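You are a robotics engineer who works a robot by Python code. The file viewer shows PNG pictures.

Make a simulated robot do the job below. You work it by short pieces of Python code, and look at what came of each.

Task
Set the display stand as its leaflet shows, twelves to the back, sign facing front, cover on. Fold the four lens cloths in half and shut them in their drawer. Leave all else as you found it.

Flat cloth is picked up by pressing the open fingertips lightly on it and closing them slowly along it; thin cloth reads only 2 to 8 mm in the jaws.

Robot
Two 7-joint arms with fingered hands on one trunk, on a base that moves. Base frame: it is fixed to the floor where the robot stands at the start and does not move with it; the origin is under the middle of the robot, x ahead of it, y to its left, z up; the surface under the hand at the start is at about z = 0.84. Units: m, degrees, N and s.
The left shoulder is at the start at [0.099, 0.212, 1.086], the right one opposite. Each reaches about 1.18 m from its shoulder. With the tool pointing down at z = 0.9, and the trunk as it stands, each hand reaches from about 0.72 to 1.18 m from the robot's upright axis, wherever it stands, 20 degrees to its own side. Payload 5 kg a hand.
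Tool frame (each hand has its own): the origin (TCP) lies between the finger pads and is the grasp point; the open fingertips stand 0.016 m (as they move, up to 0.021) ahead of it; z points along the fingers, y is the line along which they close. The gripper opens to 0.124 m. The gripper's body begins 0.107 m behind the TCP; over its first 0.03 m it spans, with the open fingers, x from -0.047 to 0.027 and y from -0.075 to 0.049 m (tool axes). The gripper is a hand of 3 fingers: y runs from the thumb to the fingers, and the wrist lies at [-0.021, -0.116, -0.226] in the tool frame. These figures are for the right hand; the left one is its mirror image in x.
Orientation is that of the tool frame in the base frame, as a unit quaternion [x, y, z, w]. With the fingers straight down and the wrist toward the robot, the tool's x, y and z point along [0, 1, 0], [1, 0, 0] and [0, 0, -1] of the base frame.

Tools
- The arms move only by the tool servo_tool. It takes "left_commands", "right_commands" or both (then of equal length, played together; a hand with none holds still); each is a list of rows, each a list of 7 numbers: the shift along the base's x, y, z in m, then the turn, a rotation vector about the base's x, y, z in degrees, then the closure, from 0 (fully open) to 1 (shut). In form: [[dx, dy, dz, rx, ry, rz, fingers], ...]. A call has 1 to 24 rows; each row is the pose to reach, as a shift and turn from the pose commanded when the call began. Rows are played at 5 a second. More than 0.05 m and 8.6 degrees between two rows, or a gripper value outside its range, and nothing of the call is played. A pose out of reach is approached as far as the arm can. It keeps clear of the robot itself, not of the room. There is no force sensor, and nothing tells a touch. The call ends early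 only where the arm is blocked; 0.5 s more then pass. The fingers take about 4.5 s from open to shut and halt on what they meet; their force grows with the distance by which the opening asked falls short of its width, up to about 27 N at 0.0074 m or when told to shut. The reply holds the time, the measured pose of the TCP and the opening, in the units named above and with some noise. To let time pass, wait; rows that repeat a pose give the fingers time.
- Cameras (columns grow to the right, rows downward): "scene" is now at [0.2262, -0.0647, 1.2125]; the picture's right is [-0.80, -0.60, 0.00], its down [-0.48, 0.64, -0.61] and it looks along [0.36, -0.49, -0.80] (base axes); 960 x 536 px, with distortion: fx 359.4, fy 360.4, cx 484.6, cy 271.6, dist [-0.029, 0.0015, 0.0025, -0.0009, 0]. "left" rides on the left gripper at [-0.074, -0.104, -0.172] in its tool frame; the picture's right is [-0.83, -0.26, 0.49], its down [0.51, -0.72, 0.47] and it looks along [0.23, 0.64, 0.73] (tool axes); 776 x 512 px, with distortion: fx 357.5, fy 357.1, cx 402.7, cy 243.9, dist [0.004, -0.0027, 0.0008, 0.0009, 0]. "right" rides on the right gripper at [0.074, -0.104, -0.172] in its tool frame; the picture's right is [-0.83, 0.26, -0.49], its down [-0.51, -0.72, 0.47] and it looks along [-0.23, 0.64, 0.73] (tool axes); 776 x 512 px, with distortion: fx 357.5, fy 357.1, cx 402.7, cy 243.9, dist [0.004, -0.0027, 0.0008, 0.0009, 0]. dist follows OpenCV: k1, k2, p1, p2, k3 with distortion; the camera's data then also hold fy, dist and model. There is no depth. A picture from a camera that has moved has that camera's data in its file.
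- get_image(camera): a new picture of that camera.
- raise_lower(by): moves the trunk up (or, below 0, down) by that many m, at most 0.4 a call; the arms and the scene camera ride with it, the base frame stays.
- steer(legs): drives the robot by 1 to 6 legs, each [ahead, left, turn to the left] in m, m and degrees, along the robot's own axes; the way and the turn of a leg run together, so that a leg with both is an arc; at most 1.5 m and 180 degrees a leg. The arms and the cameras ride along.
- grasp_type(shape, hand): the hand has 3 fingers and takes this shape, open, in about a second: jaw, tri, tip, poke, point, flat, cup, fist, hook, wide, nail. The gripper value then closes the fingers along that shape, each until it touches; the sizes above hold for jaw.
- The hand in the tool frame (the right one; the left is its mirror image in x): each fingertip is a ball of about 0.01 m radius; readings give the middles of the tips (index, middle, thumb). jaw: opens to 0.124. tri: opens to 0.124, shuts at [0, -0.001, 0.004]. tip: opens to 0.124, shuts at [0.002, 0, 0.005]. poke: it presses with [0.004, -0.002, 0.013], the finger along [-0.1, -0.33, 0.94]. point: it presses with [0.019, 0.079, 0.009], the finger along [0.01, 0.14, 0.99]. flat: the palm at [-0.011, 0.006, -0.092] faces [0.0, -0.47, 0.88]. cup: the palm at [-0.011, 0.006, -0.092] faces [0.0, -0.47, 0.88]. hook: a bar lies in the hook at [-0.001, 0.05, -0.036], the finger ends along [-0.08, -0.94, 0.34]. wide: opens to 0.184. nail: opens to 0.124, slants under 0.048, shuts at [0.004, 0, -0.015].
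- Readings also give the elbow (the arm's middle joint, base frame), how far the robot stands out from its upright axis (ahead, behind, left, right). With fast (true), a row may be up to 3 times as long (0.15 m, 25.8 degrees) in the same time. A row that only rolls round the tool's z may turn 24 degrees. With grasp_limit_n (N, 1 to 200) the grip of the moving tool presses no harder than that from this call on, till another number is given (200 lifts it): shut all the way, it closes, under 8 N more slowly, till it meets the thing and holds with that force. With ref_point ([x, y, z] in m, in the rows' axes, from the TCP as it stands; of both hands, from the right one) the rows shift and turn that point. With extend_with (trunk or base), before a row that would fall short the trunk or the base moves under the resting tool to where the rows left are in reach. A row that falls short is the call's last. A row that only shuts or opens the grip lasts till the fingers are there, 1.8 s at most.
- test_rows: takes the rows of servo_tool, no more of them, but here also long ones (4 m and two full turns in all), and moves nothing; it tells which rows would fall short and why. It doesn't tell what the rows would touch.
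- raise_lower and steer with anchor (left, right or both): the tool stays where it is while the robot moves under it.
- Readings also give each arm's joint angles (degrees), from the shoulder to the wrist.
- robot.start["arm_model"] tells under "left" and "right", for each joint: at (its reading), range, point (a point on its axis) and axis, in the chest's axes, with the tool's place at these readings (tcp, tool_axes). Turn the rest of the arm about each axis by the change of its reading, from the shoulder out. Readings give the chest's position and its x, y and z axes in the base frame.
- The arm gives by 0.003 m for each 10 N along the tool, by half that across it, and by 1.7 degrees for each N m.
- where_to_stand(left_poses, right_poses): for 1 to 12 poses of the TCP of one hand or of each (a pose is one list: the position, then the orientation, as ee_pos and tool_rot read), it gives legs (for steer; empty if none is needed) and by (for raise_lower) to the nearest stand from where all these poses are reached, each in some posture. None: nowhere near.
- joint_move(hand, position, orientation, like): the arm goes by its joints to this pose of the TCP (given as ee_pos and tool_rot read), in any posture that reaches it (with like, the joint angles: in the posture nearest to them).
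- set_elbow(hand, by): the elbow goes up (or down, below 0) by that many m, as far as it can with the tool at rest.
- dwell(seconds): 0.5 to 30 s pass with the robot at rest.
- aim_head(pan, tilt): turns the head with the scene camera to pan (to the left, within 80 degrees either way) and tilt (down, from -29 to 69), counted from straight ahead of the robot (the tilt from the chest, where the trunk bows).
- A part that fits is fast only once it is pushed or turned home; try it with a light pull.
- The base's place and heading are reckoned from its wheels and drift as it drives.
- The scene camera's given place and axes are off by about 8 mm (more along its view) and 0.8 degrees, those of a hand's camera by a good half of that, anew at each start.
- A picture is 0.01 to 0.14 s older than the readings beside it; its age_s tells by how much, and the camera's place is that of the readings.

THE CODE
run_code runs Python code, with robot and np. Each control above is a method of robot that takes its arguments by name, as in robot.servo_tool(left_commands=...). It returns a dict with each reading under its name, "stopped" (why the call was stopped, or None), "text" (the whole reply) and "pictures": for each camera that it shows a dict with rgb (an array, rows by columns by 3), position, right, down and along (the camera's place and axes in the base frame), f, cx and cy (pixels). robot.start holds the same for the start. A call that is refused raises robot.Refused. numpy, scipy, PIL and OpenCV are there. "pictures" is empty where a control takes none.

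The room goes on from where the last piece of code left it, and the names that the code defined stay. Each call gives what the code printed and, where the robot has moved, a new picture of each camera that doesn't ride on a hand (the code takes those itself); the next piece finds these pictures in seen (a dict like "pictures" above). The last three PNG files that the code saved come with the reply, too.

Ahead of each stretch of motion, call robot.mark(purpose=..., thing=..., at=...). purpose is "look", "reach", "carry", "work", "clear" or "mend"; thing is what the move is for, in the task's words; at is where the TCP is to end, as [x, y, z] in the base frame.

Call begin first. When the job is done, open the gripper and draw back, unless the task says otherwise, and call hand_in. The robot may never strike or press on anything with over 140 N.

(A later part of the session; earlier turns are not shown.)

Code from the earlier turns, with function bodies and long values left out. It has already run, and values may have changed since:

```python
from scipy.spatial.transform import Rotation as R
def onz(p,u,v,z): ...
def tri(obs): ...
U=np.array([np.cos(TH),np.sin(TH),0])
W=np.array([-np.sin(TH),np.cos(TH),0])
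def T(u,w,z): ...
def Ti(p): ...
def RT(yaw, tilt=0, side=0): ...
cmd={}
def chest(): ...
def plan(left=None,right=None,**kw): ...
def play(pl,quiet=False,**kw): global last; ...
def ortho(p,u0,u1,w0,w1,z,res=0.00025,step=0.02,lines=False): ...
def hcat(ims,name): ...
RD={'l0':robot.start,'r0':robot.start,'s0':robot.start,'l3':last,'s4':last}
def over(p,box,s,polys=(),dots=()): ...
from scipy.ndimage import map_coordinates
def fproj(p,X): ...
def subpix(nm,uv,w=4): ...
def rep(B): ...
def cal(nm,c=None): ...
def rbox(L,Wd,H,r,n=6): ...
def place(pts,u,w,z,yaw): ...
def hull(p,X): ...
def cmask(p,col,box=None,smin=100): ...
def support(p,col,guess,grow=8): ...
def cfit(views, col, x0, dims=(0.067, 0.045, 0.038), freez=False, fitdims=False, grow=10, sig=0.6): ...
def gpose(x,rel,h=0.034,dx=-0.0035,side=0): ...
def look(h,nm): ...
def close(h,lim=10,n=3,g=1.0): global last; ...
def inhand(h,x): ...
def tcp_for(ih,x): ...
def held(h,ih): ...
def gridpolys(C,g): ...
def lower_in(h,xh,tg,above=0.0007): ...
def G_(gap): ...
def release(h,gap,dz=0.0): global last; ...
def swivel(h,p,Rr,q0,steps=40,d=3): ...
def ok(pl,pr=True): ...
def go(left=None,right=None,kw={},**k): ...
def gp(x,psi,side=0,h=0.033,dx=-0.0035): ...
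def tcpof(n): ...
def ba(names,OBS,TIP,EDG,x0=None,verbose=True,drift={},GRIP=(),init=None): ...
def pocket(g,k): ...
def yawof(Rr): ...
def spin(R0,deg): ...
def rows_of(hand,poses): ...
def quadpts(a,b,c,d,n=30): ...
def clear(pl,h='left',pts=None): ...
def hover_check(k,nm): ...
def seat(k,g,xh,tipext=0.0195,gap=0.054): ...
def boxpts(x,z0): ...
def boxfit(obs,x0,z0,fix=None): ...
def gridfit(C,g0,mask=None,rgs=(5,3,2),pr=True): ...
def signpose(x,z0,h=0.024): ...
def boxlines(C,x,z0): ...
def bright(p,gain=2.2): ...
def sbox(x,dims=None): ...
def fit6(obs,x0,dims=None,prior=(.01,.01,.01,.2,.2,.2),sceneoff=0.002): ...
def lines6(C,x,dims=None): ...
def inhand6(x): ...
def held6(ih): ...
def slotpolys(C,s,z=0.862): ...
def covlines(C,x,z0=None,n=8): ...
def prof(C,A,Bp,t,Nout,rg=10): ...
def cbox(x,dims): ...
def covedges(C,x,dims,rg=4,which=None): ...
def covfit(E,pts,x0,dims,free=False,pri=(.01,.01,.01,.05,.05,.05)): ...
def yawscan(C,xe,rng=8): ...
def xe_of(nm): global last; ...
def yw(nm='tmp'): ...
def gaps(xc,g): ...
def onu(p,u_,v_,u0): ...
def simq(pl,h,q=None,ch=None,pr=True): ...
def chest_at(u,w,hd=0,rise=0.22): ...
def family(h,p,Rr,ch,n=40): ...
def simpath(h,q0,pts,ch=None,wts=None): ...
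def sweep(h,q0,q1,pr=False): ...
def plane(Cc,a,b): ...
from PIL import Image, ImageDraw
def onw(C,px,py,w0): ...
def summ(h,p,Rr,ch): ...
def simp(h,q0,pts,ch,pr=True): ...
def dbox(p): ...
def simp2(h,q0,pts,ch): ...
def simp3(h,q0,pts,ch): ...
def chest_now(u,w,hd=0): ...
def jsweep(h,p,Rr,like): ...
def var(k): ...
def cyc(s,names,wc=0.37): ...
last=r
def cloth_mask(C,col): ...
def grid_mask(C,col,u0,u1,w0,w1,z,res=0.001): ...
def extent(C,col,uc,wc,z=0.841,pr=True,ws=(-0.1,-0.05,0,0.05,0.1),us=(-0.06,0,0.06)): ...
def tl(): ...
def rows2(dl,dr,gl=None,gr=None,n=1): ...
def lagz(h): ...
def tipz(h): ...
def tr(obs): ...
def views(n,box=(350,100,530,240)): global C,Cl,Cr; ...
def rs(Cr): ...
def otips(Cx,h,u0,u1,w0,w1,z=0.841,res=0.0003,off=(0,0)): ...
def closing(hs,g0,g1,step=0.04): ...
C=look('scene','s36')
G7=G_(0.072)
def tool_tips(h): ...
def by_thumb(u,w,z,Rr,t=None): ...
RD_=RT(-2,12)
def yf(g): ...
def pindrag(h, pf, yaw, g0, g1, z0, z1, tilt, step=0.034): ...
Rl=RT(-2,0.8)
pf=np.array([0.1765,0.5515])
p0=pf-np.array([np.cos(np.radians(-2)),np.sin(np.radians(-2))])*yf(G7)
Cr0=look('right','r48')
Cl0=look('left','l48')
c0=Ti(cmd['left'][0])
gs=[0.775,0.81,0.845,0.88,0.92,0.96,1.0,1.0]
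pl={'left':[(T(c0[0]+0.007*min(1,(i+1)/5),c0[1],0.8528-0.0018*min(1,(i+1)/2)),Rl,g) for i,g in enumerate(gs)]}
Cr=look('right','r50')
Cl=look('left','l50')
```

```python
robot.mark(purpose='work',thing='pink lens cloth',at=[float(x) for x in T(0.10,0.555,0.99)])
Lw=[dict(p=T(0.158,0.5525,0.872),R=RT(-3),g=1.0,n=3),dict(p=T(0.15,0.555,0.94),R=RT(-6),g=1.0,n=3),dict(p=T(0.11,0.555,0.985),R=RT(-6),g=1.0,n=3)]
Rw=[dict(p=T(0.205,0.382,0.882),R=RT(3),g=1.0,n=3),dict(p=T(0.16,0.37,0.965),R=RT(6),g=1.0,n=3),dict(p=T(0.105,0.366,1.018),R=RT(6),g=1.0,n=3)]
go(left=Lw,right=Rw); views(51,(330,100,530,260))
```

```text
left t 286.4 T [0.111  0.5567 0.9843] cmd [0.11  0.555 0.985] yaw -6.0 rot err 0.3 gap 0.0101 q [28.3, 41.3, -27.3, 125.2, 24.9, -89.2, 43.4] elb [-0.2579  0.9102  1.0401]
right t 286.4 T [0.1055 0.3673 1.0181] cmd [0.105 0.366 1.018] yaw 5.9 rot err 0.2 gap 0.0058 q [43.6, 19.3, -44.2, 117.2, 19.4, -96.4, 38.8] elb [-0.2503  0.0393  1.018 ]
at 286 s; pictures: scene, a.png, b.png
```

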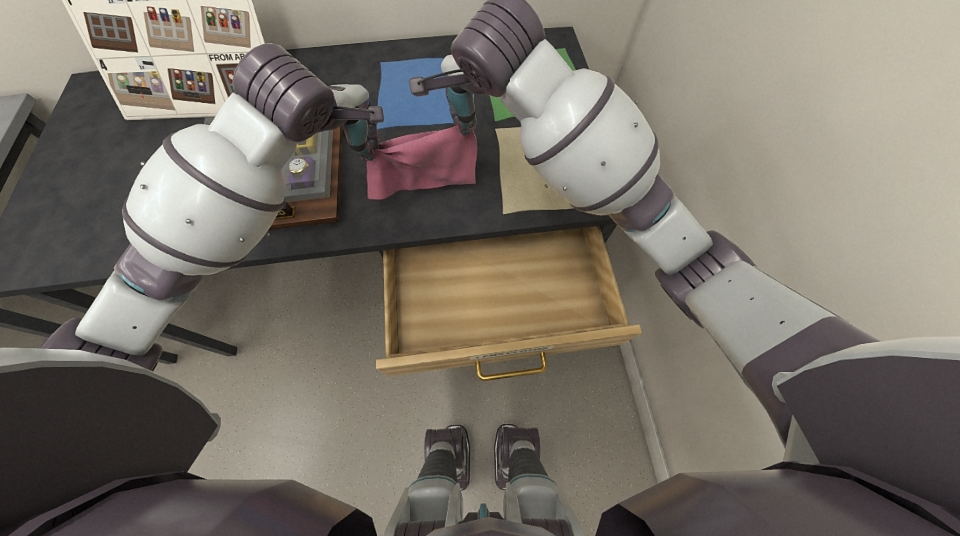

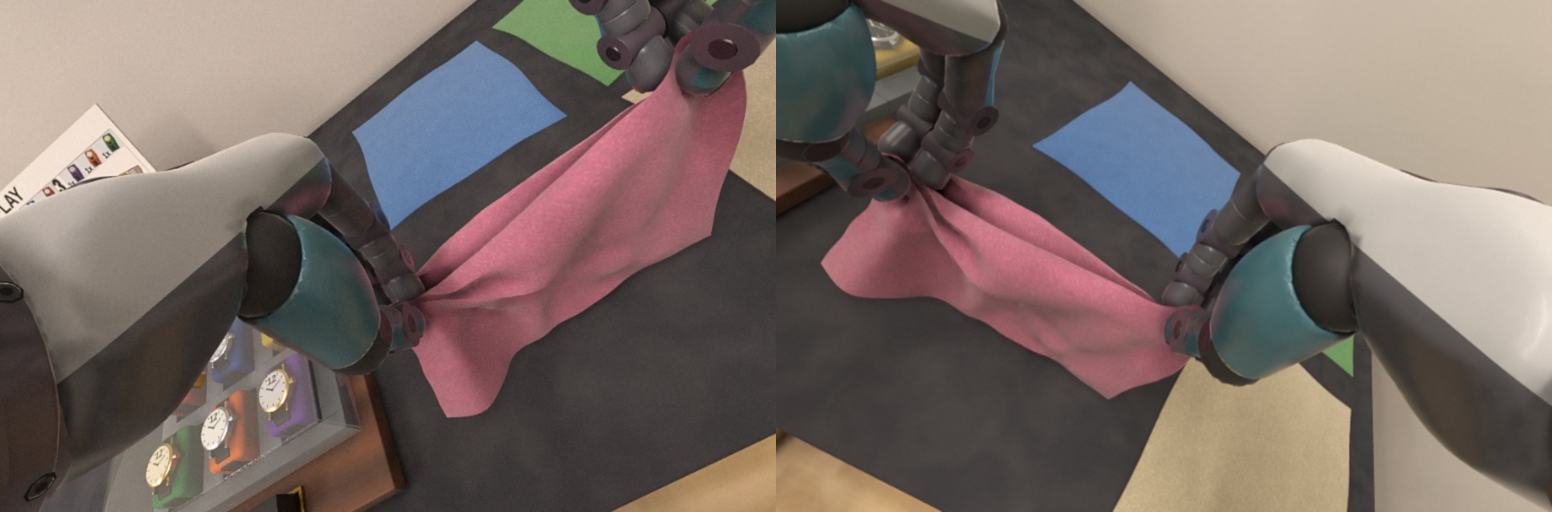

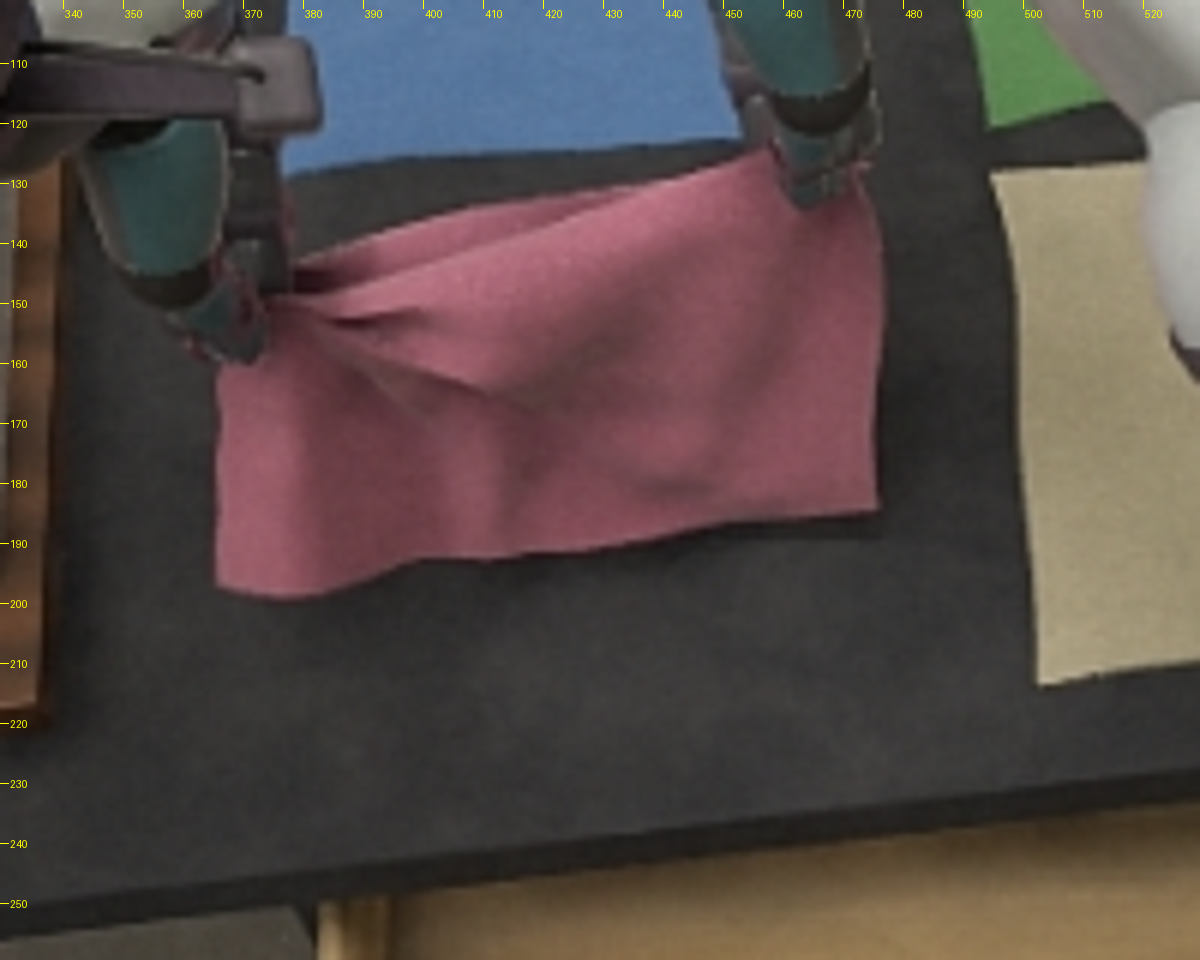

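```python
for k,(a,b,c) in {'nearL':((365.5,197),(447,417),(45,263)),'nearR':((475.8,184.3),(711,236),(332,399))}.items():
    X,e=tri([(C,*a),(Cl,*b),(rs(Cr),*c)]); print(k,np.round(Ti(X),3),e)
over(C,(360,215,660,390),5).save('a.png')
```

```text
nearL [0.072 0.587 0.891] [[1.5, 0.5], [0.4, 2.5], [-0.2, -5.1]]
nearR [0.099 0.354 0.856] [[0.1, -0.1], [-2.5, -1.0], [-0.7, 2.1]]
at 286 s; pictures: a.png
```

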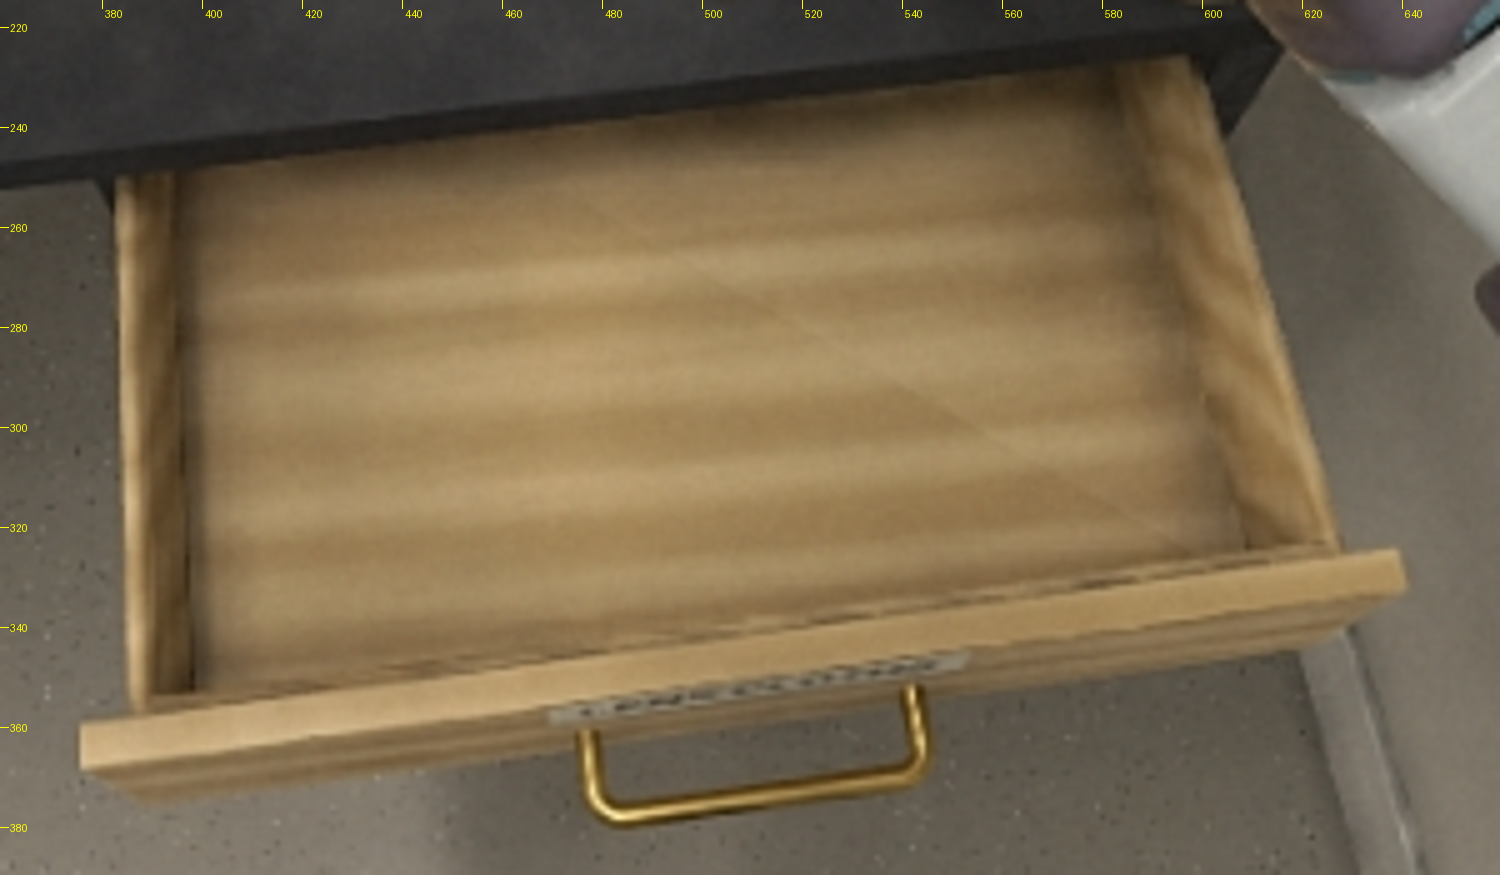

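```python
for nm,px,z in (('panelFL',(375.8,368.3),.81),('panelBL',(375.6,359.6),.81),('panelBR',(639,324.3),.81),('panelFR',(641,332.3),.81),('innerfront',(389.5,353.5),.80),('innerfrontR',(625,322.5),.80),('Ltop',(386.5,252),.80),('Ltop2',(389.5,353),.80),('Rtop',(595,227),.80),('Rtop2',(624,322),.80),('tab',(400,243.3),.84),('tab2',(590,221),.84)):
    print(nm,np.round(Ti(onz(C,*px,z)),3))
for z in (0.715,0.72,0.73):
    print(z,[np.round(Ti(onz(C,*p,z))[:2],3) for p in ((394.5,250),(398,353),(583,229),(609,324))])
L44=cal('l44'); over(L44,(430,20,776,260),4).save('a.png')
```

```text
panelFL [-0.264  0.599  0.81 ]
panelBL [-0.247  0.599  0.81 ]
panelBR [-0.256  0.072  0.81 ]
panelFR [-0.272  0.073  0.81 ]
innerfront [-0.237  0.574  0.8  ]
innerfrontR [-0.246  0.094  0.8  ]
Ltop [-0.012  0.571  0.8  ]
Ltop2 [-0.236  0.574  0.8  ]
Rtop [-0.018  0.094  0.8  ]
Rtop2 [-0.245  0.096  0.8  ]
tab [-0.018  0.533  0.84 ]
tab2 [-0.023  0.119  0.84 ]
0.715 [array([0.037, 0.57 ]), array([-0.219,  0.575]), array([0.027, 0.088]), array([-0.225,  0.094])]
0.72 [array([0.034, 0.569]), array([-0.22 ,  0.574]), array([0.024, 0.09 ]), array([-0.226,  0.096])]
0.73 [array([0.029, 0.567]), array([-0.223,  0.572]), array([0.019, 0.094]), array([-0.229,  0.1  ])]
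at 286 s; pictures: a.png
```

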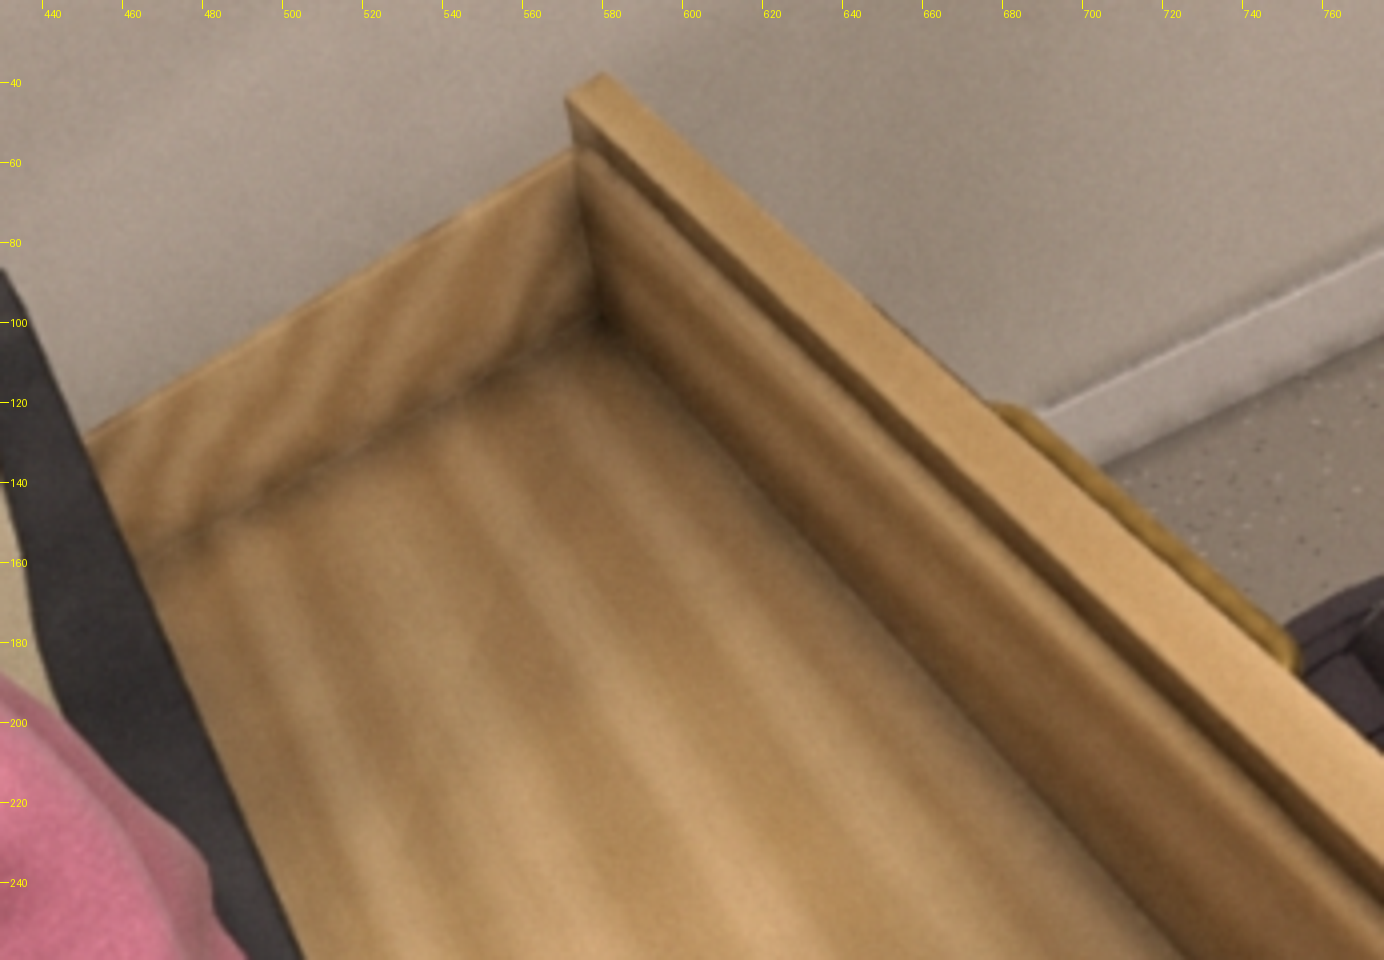

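```python
X,e=tri([(C,641,332.3),(L44,580.5,37.5)]); print('panel FR',Ti(X).round(3),e)
X,e=tri([(C,639,324.3),(L44,570.8,44)]); print('panel BR',Ti(X).round(3),e)
X,e=tri([(C,625,322.5),(L44,573.5,58.5)]); print('inner top',Ti(X).round(3),e); wt=Ti(X)[1]
for p in ((580,99),(520,128),(465,161),(520,88),(573.5,58.5)): print(p,onw(L44,*p,wt).round(3))
```

```text
panel FR [-0.271  0.071  0.808] [[0.3, -0.4], [0.7, 0.1]]
panel BR [-0.255  0.07   0.807] [[0.1, -0.2], [0.2, 0.0]]
inner top [-0.246  0.094  0.798] [[-0.1, 0.2], [-0.3, -0.1]]
(580, 99) [-0.246  0.094  0.711]
(520, 128) [-0.133  0.094  0.721]
(465, 161) [-0.016  0.094  0.716]
(520, 88) [-0.155  0.094  0.801]
(573.5, 58.5) [-0.246  0.094  0.797]
at 286 s; pictures: none, as the robot has not moved
```

```python
rd=RD['l44']; pR=np.array(rd['right_ee_pos'])+0.005*U+0.007*W; RR=R.from_quat(rd['right_tool_rot'])
def toolortho(Cx,p,Rr,x=0.0,res=0.0004):
    ys=np.arange(0.1,-0.12,-res); zs=np.arange(-0.16,0.03,res)
    YY,ZZ=np.meshgrid(ys,zs); X=p+Rr.apply(np.stack([np.full(YY.size,x),YY.ravel(),ZZ.ravel()],1)); px=fproj(Cx,X)
    im=np.stack([map_coordinates(Cx['rgb'][...,k].astype(float),[px[:,1],px[:,0]],order=1).reshape(YY.shape) for k in range(3)],-1).astype(np.uint8)
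    im=Image.fromarray(im); d=ImageDraw.Draw(im)
    for y in np.arange(-0.12,0.101,0.02): xx=(0.1-y)/res; d.line([xx,0,xx,im.height],fill=(0,255,255)); d.text((xx+2,2),'%.2f'%y,fill='yellow')
    for z in np.arange(-0.16,0.031,0.02): yy=(z+0.16)/res; d.line([0,yy,im.width,yy],fill=(0,255,255)); d.text((2,yy+2),'%.2f'%z,fill='yellow')
    return im
rd2=RD['l40']; S=cal('s45'); rd3=RD['s45']
hcat([toolortho(L44,pR,RR),toolortho(cal('s42'),np.array(RD['s42']['left_ee_pos']),R.from_quat(RD['s42']['left_tool_rot']))],'a')
```

```text
at 286 s; pictures: a.png
```

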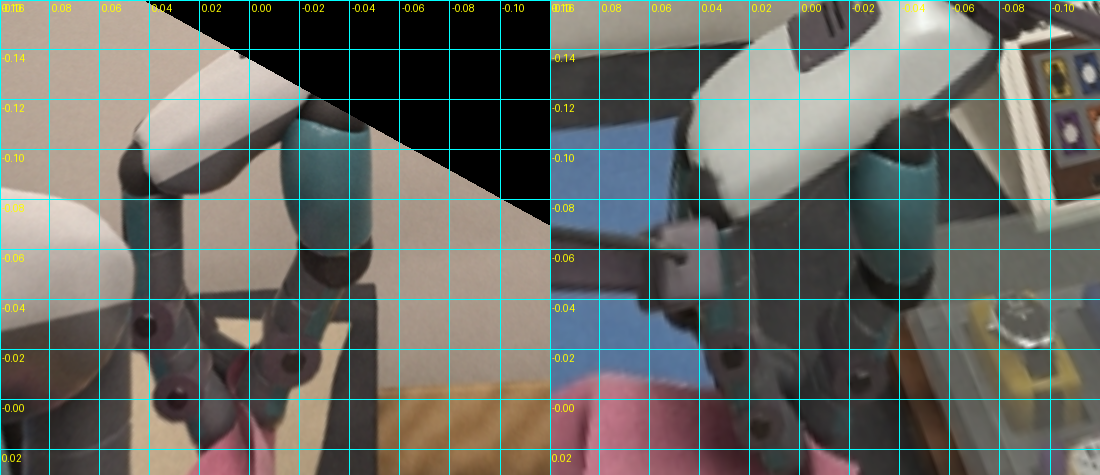

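```python
WL,WR=0.468,0.281
Lw=[dict(p=T(0.02,0.535,0.98),R=RT(-6,4),g=1.0,n=3),dict(p=T(-0.04,0.49,0.95),R=RT(-6,10),g=1.0,n=3),dict(p=T(-0.056,WL,0.90),R=RT(-6,16),g=1.0,n=2),dict(p=T(-0.058,WL,0.852),R=RT(-6,18),g=1.0,n=3)]
Rw=[dict(p=T(0.015,0.346,1.018),R=RT(6,4),g=1.0,n=3),dict(p=T(-0.045,0.303,0.99),R=RT(6,10),g=1.0,n=3),dict(p=T(-0.061,WR,0.94),R=RT(6,16),g=1.0,n=2),dict(p=T(-0.063,WR,0.894),R=RT(6,18),g=1.0,n=3)]
pl=plan(left=Lw,right=Rw); print(len(pl['left']),ok(pl)); simq(pl,'right'); simq(pl,'left')
qr=simp('right',last['right_joint angles'],[('a',T(-0.063,WR,0.894),RT(6,18)),('b',T(-0.105,WR,0.845),RT(6,15)),('c',T(-0.065,WR,0.82),RT(6,18)),('d',T(-0.155,WR,0.74),RT(6,12))],chest())
ql=simp('left',last['left_joint angles'],[('a',T(-0.058,WL,0.852),RT(-6,18)),('c',T(-0.06,WL,0.82),RT(-6,18)),('d',T(-0.165,WL,0.74),RT(-6,12))],chest())
```

```text
13 True
   [ 43.  20. -44. 118.  19. -97.  39.] [-0.26  0.04  1.02] 0.0001
   [ 38.  24. -44. 128.  17. -97.  41.] [-0.3   0.01  1.  ] 0.0
   [ 32.  29. -44. 136.  13. -95.  43.] [-0.35 -0.03  1.  ] 0.0
   [ 25.  36. -44. 141.   8. -87.  45.] [-0.42 -0.07  1.  ] 0.0001
   [ 15.  42. -44. 140.  -2. -73.  49.] [-0.49 -0.1   1.01] 0.0001
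   [ 12.  43. -45. 138.  -7. -68.  51.] [-0.51 -0.1   1.01] 0.0
   [ 10.  43. -45. 136. -10. -65.  52.] [-0.52 -0.1   1.01] 0.0001
   [ 10.  43. -45. 136. -10. -65.  52.] [-0.52 -0.1   1.01] 0.0001
   [ 28.  41. -28. 126.  24. -90.  44.] [-0.26  0.91  1.04] 0.0002
   [ 22.  42. -29. 134.  18. -91.  48.] [-0.29  0.92  1.03] 0.0
   [ 17.  42. -33. 140.   9. -90.  52.] [-0.33  0.92  1.02] 0.0001
   [ 13.  39. -39. 142.  -4. -89.  54.] [-0.36  0.91  1.  ] 0.0001
   [  7.  38. -44. 139. -18. -80.  58.] [-0.4   0.9   0.98] 0.0
   [  5.  38. -45. 136. -23. -75.  61.] [-0.42  0.9   0.98] 0.0
   [  3.  38. -46. 134. -26. -73.  63.] [-0.42  0.91  0.98] 0.0001
   [  3.  38. -46. 134. -26. -73.  63.] [-0.42  0.91  0.98] 0.0001
  right a        [ 10.  43. -45. 136. -10. -65.  52.] elb [-0.52 -0.09  1.01] margin 8 minw -0.09 err 0.0001
  right b        [  5.  44. -47. 135. -14. -62.  54.] elb [-0.56 -0.1   1.01] margin 8 minw -0.10 err 0.0000
  right c        [  6.  41. -47. 128. -16. -56.  55.] elb [-0.54 -0.08  1.  ] margin 12 minw -0.09 err 0.0000
  right d        [ -3.  43. -48. 125. -23. -53.  59.] elb [-0.6  -0.08  1.01] margin 16 minw -0.08 err 0.0003
  left a        [  1.  36. -43. 134. -26. -72.  60.] elb [-0.44  0.9   0.97] margin 9 minw 0.90 err 0.0000
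  left c        [ -0.  36. -44. 130. -28. -68.  63.] elb [-0.45  0.89  0.97] margin 12 minw 0.89 err 0.0000
  left d        [-10.  35. -48. 127. -36. -66.  69.] elb [-0.52  0.9   0.98] margin 14 minw 0.90 err 0.0000
at 288 s; pictures: scene
```

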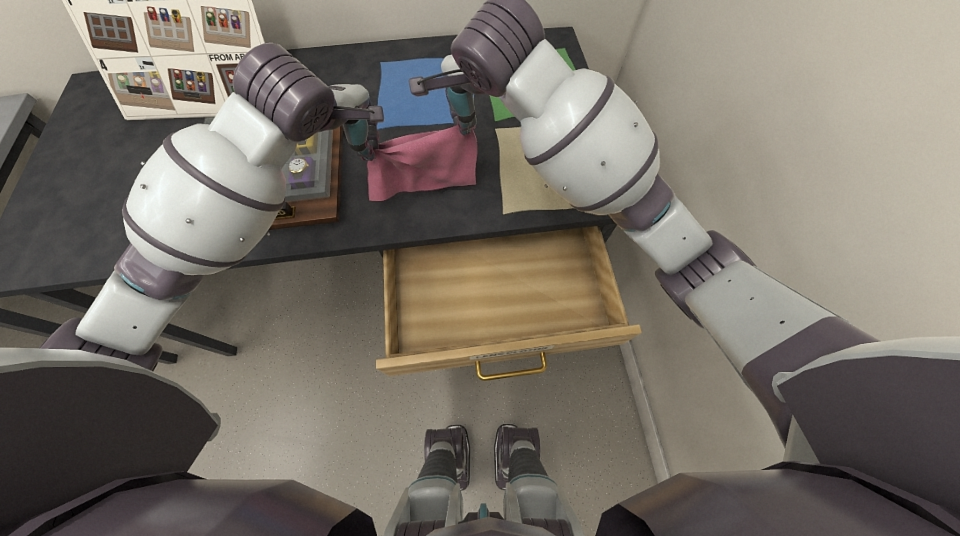

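```python
robot.mark(purpose='carry',thing='pink lens cloth',at=[float(x) for x in T(-0.165,WL,0.74)])
A={h:pl[h][:6] for h in pl}; B={h:pl[h][6:] for h in pl}
r=play(A)
if Ti(np.array(last['right_elbow']))[1]>-0.085:
    r=play(B)
print(last['stands out'])
views(52,(370,170,590,350))
```

```text
left t 290.3 T [-0.0204  0.5058  0.9596] cmd [-0.0203  0.5048  0.9598] yaw -6.0 rot err 0.0 gap 0.0101 q [14.6, 40.1, -34.9, 141.4, 2.7, -89.6, 52.5] elb [-0.3444  0.9124  1.0029]
right t 290.3 T [-0.0254  0.3176  0.9997] cmd [-0.0253  0.3171  0.9992] yaw 5.9 rot err 0.3 gap 0.0058 q [28.8, 32.7, -44.5, 138.4, 10.4, -91.6, 44.2] elb [-0.3802 -0.0458  0.997 ]
left t 292.8 T [-0.0577  0.4686  0.8518] cmd [-0.058  0.468  0.852] yaw -6.1 rot err 0.3 gap 0.0101 q [3.3, 38.0, -45.6, 133.5, -25.3, -72.8, 62.8] elb [-0.4256  0.9047  0.9822]
right t 292.8 T [-0.0626  0.282   0.8937] cmd [-0.063  0.281  0.894] yaw 6.0 rot err 0.2 gap 0.0058 q [10.6, 42.7, -45.7, 135.8, -9.7, -64.9, 51.8] elb [-0.5189 -0.0948  1.0081]
[0.51, 0.26, 0.58, 0.61]
at 293 s; pictures: scene, a.png, b.png
```

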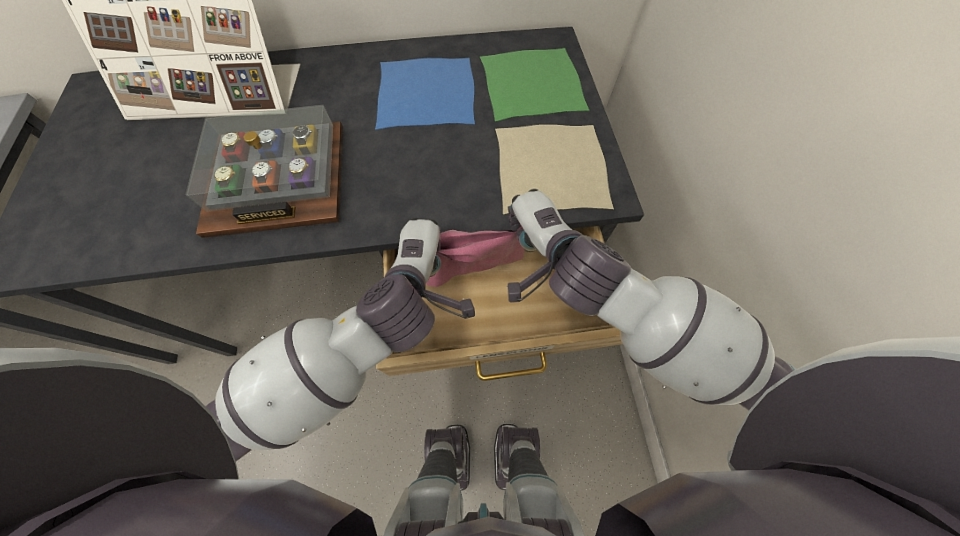

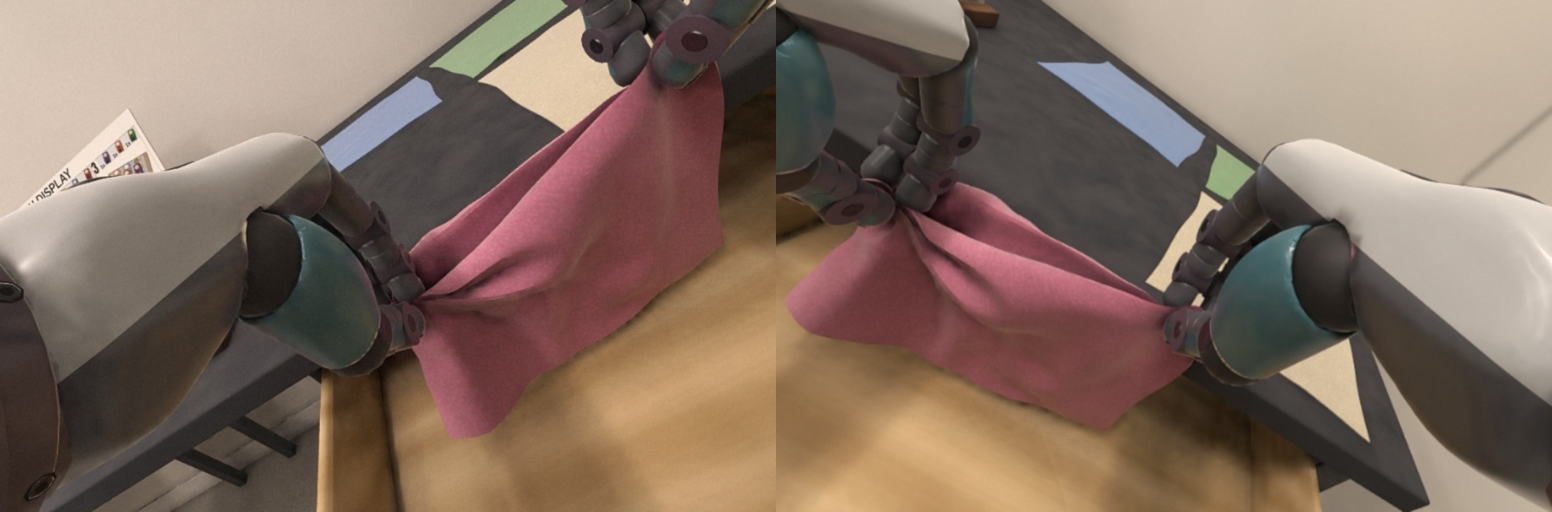

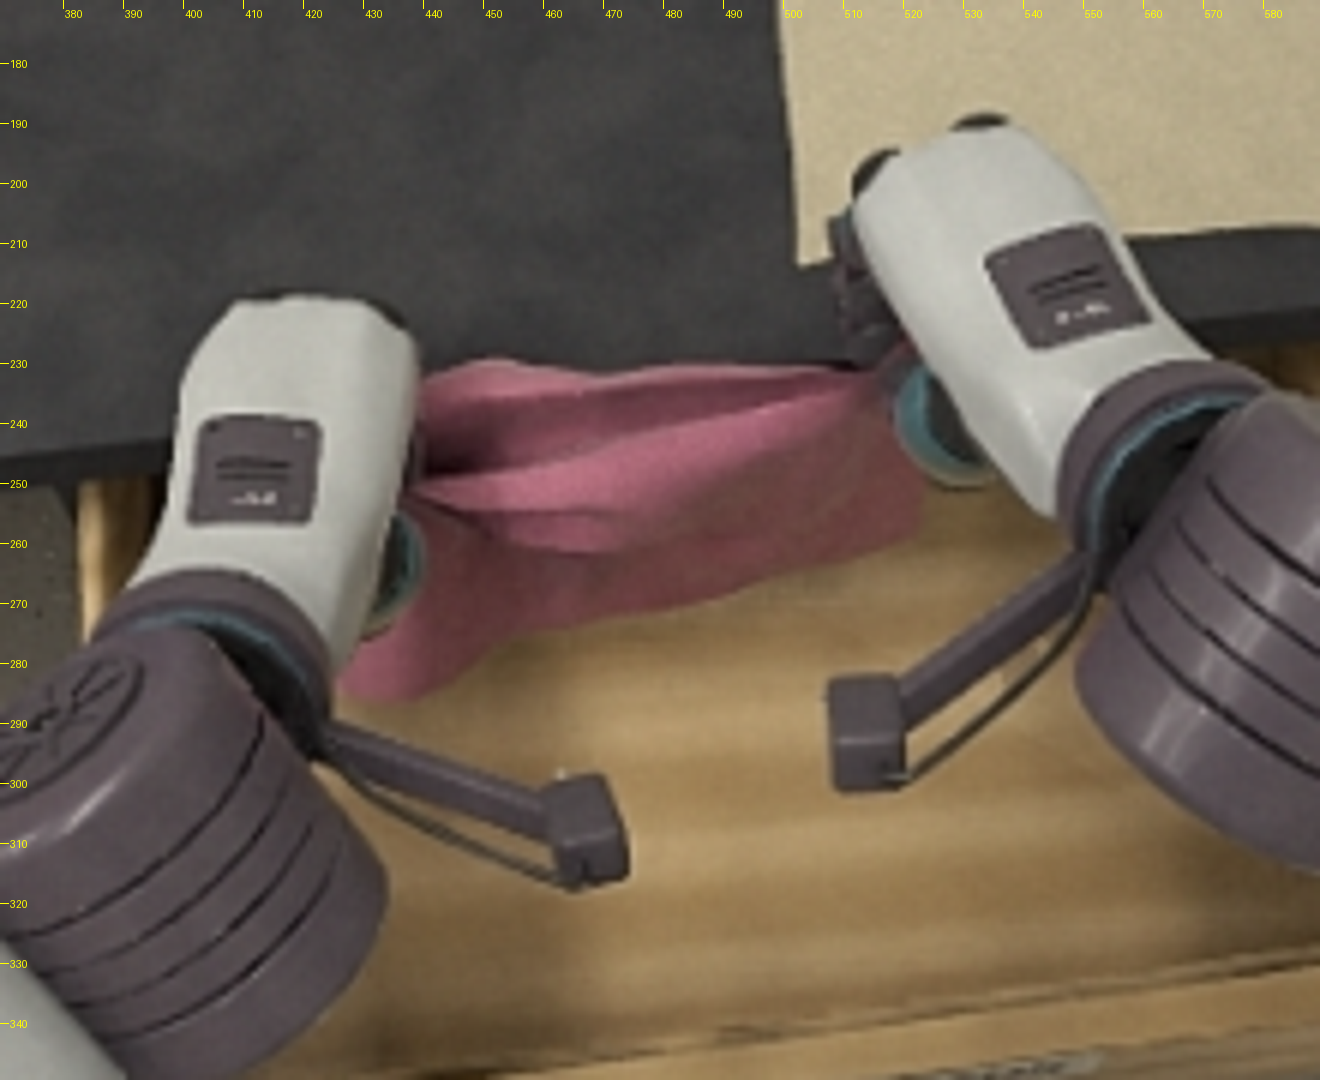

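```python
for k,(b,c) in {'nearL':((452,437),(9,301)),'nearR':((723,247),(330,429))}.items():
    X,e=tri([(Cl,*b),(rs(Cr),*c)]); print(k,np.round(Ti(X),3),e)
X,e=tri([(C,523,258),(Cl,723,247),(rs(Cr),330,429)]); print('nearR',np.round(Ti(X),3),e)
X,e=tri([(C,451,229.5),(rs(Cr),190,185)]); print('bulge',np.round(Ti(X),3),e)
hcat([over(Cl,(380,60,760,450),2.5),over(Cr,(0,140,420,450),2.3)],'a')
```

```text
nearL [-0.091  0.49   0.77 ] [[0.5, 0.4], [0.2, -0.6]]
nearR [-0.038  0.263  0.724] [[-4.0, -2.1], [-0.9, 3.4]]
nearR [-0.033  0.259  0.717] [[-0.4, 0.2], [-4.4, -1.5], [0.9, 3.7]]
bulge [-0.037  0.429  0.885] [[-3.1, 4.9], [22.2, -2.9]]
Traceback (most recent call last):
  File "code160", line 5, in <module>
    hcat([over(Cl,(380,60,760,450),2.5),over(Cr,(0,140,420,450),2.3)],'a')
          ~~~~^^^^^^^^^^^^^^^^^^^^^^^^^
  File "code14", line 11, in over
    im=Image.fromarray(p['rgb']).crop(box).resize(((box[2]-box[0])*s,(box[3]-box[1])*s),Image.BICUBIC);d=ImageDraw.Draw(im)
TypeError: 'float' object cannot be interpreted as an integer
at 293 s; pictures: none, as the robot has not moved
```

```python
go(left=[dict(p=T(-0.063,WL-0.003,0.835),R=RT(-6,20),g=1.0,n=3),dict(p=T(-0.066,WL-0.004,0.818),R=RT(-6,22),g=1.0,n=3)],
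   right=[dict(p=T(-0.098,WR,0.868),R=RT(6,14),g=1.0,n=3),dict(p=T(-0.122,WR,0.84),R=RT(6,10),g=1.0,n=3)])
views(53,(370,170,590,350))
```

```text
left t 295.0 T [-0.0662  0.4652  0.8175] cmd [-0.066  0.464  0.818] yaw -6.1 rot err 0.2 gap 0.0101 q [-0.1, 37.5, -47.4, 129.2, -35.0, -66.5, 68.7] elb [-0.4509  0.9044  0.9809]
right t 295.0 T [-0.122   0.2821  0.8399] cmd [-0.122  0.281  0.84 ] yaw 6.0 rot err 0.3 gap 0.0058 q [6.1, 44.1, -48.0, 135.4, -9.3, -66.7, 52.5] elb [-0.5488 -0.099   1.014 ]
at 295 s; pictures: scene, a.png, b.png
```

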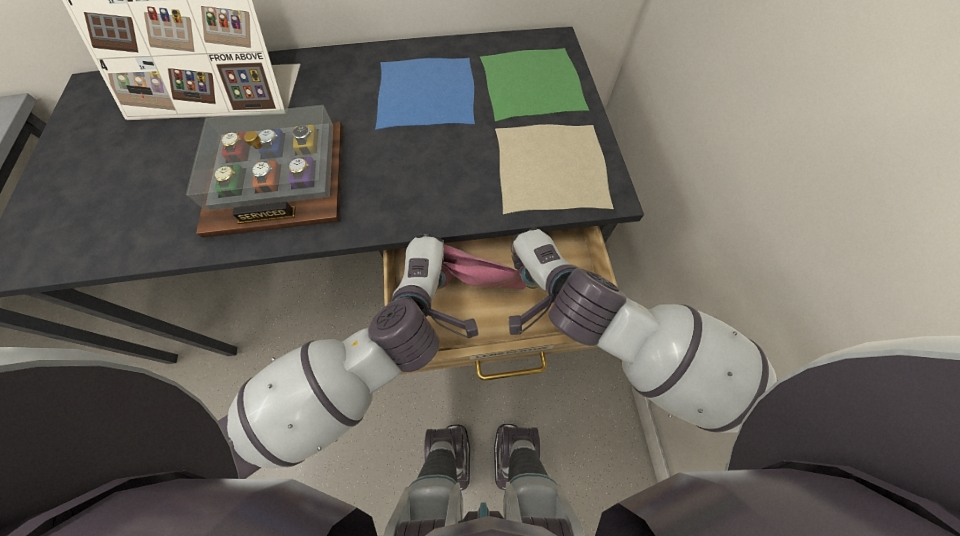

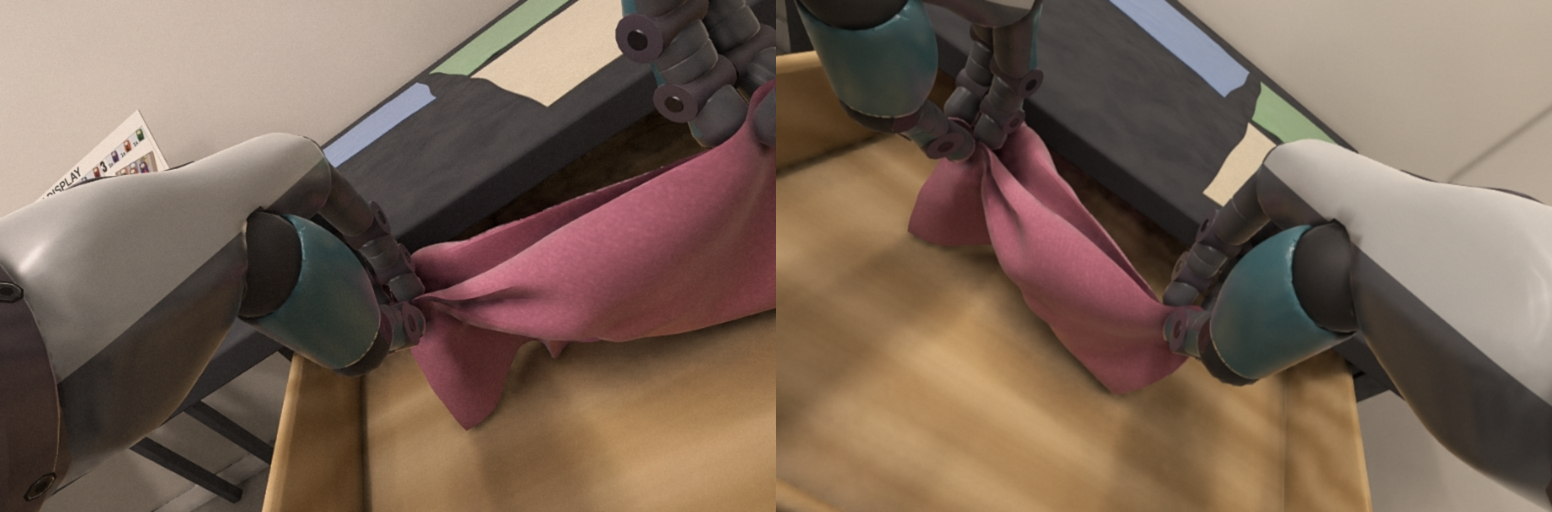

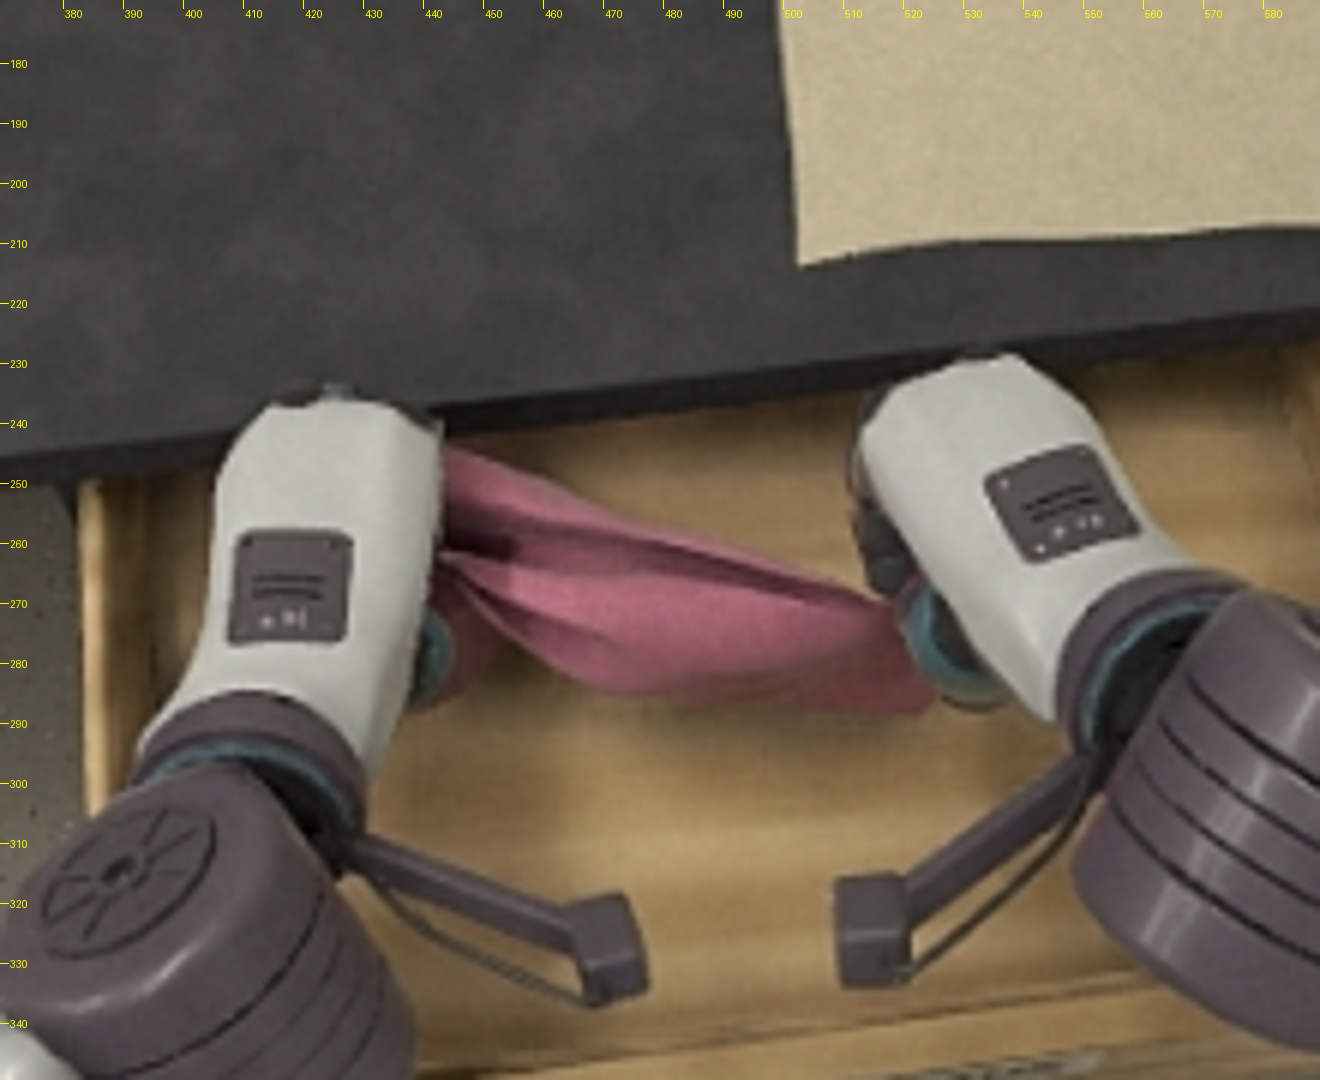

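```python
X,e=tri([(C,523,288.3),(rs(Cr),346,394)]); print('bendR',np.round(Ti(X),3),e)
X,e=tri([(Cl,467,430),(rs(Cr),132,231)]); print('nearL',np.round(Ti(X),3),e)
print('tip seen in left cam',np.round(Ti(onz(Cl,553,358,0.718)),3))
```

```text
bendR [-0.118  0.277  0.736] [[-0.2, -0.1], [0.3, 0.5]]
nearL [-0.098  0.473  0.738] [[0.4, 0.4], [0.1, -0.4]]
tip seen in left cam [-0.069  0.404  0.718]
at 295 s; pictures: none, as the robot has not moved
```

```python
go(left=[dict(p=T(-0.063,WL-0.003,0.81),R=RT(-6,23),g=1.0,n=3),dict(p=T(-0.064,WL-0.002,0.795),R=RT(-6,24),g=1.0,n=2)],
   right=[dict(p=T(-0.088,WR,0.824),R=RT(6,15),g=1.0,n=3),dict(p=T(-0.078,WR,0.80),R=RT(6,18),g=1.0,n=2)])
tl(); views(54,(370,170,590,350))
```

```text
left t 299.5 T [-0.0629  0.4667  0.7953] cmd [-0.064  0.466  0.795] yaw -6.1 rot err 0.1 gap 0.0094 q [-1.3, 37.0, -47.3, 125.9, -39.5, -63.0, 71.9] elb [-0.4605  0.9024  0.9791]
right t 299.5 T [-0.0777  0.2815  0.8003] cmd [-0.078  0.281  0.8  ] yaw 6.2 rot err 0.4 gap 0.0058 q [4.6, 41.6, -47.3, 126.8, -19.6, -54.1, 56.9] elb [-0.5573 -0.0817  0.9991]
left lag mm [1.1 0.7 0.3] z 0.7953 gap 0.0094 rot [ 0.  0. -0.] tips [[-0.0499, 0.4562, 0.7968], [-0.0505, 0.4806, 0.7976], [-0.0686, 0.4664, 0.7916]]
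right lag mm [0.3 0.5 0.3] z 0.8003 gap 0.0058 rot [-0.3 -0.3  0.1] tips [[-0.0655, 0.2905, 0.8003], [-0.0661, 0.2673, 0.8001], [-0.0832, 0.2818, 0.7972]]
at 300 s; pictures: scene, a.png, b.png
```

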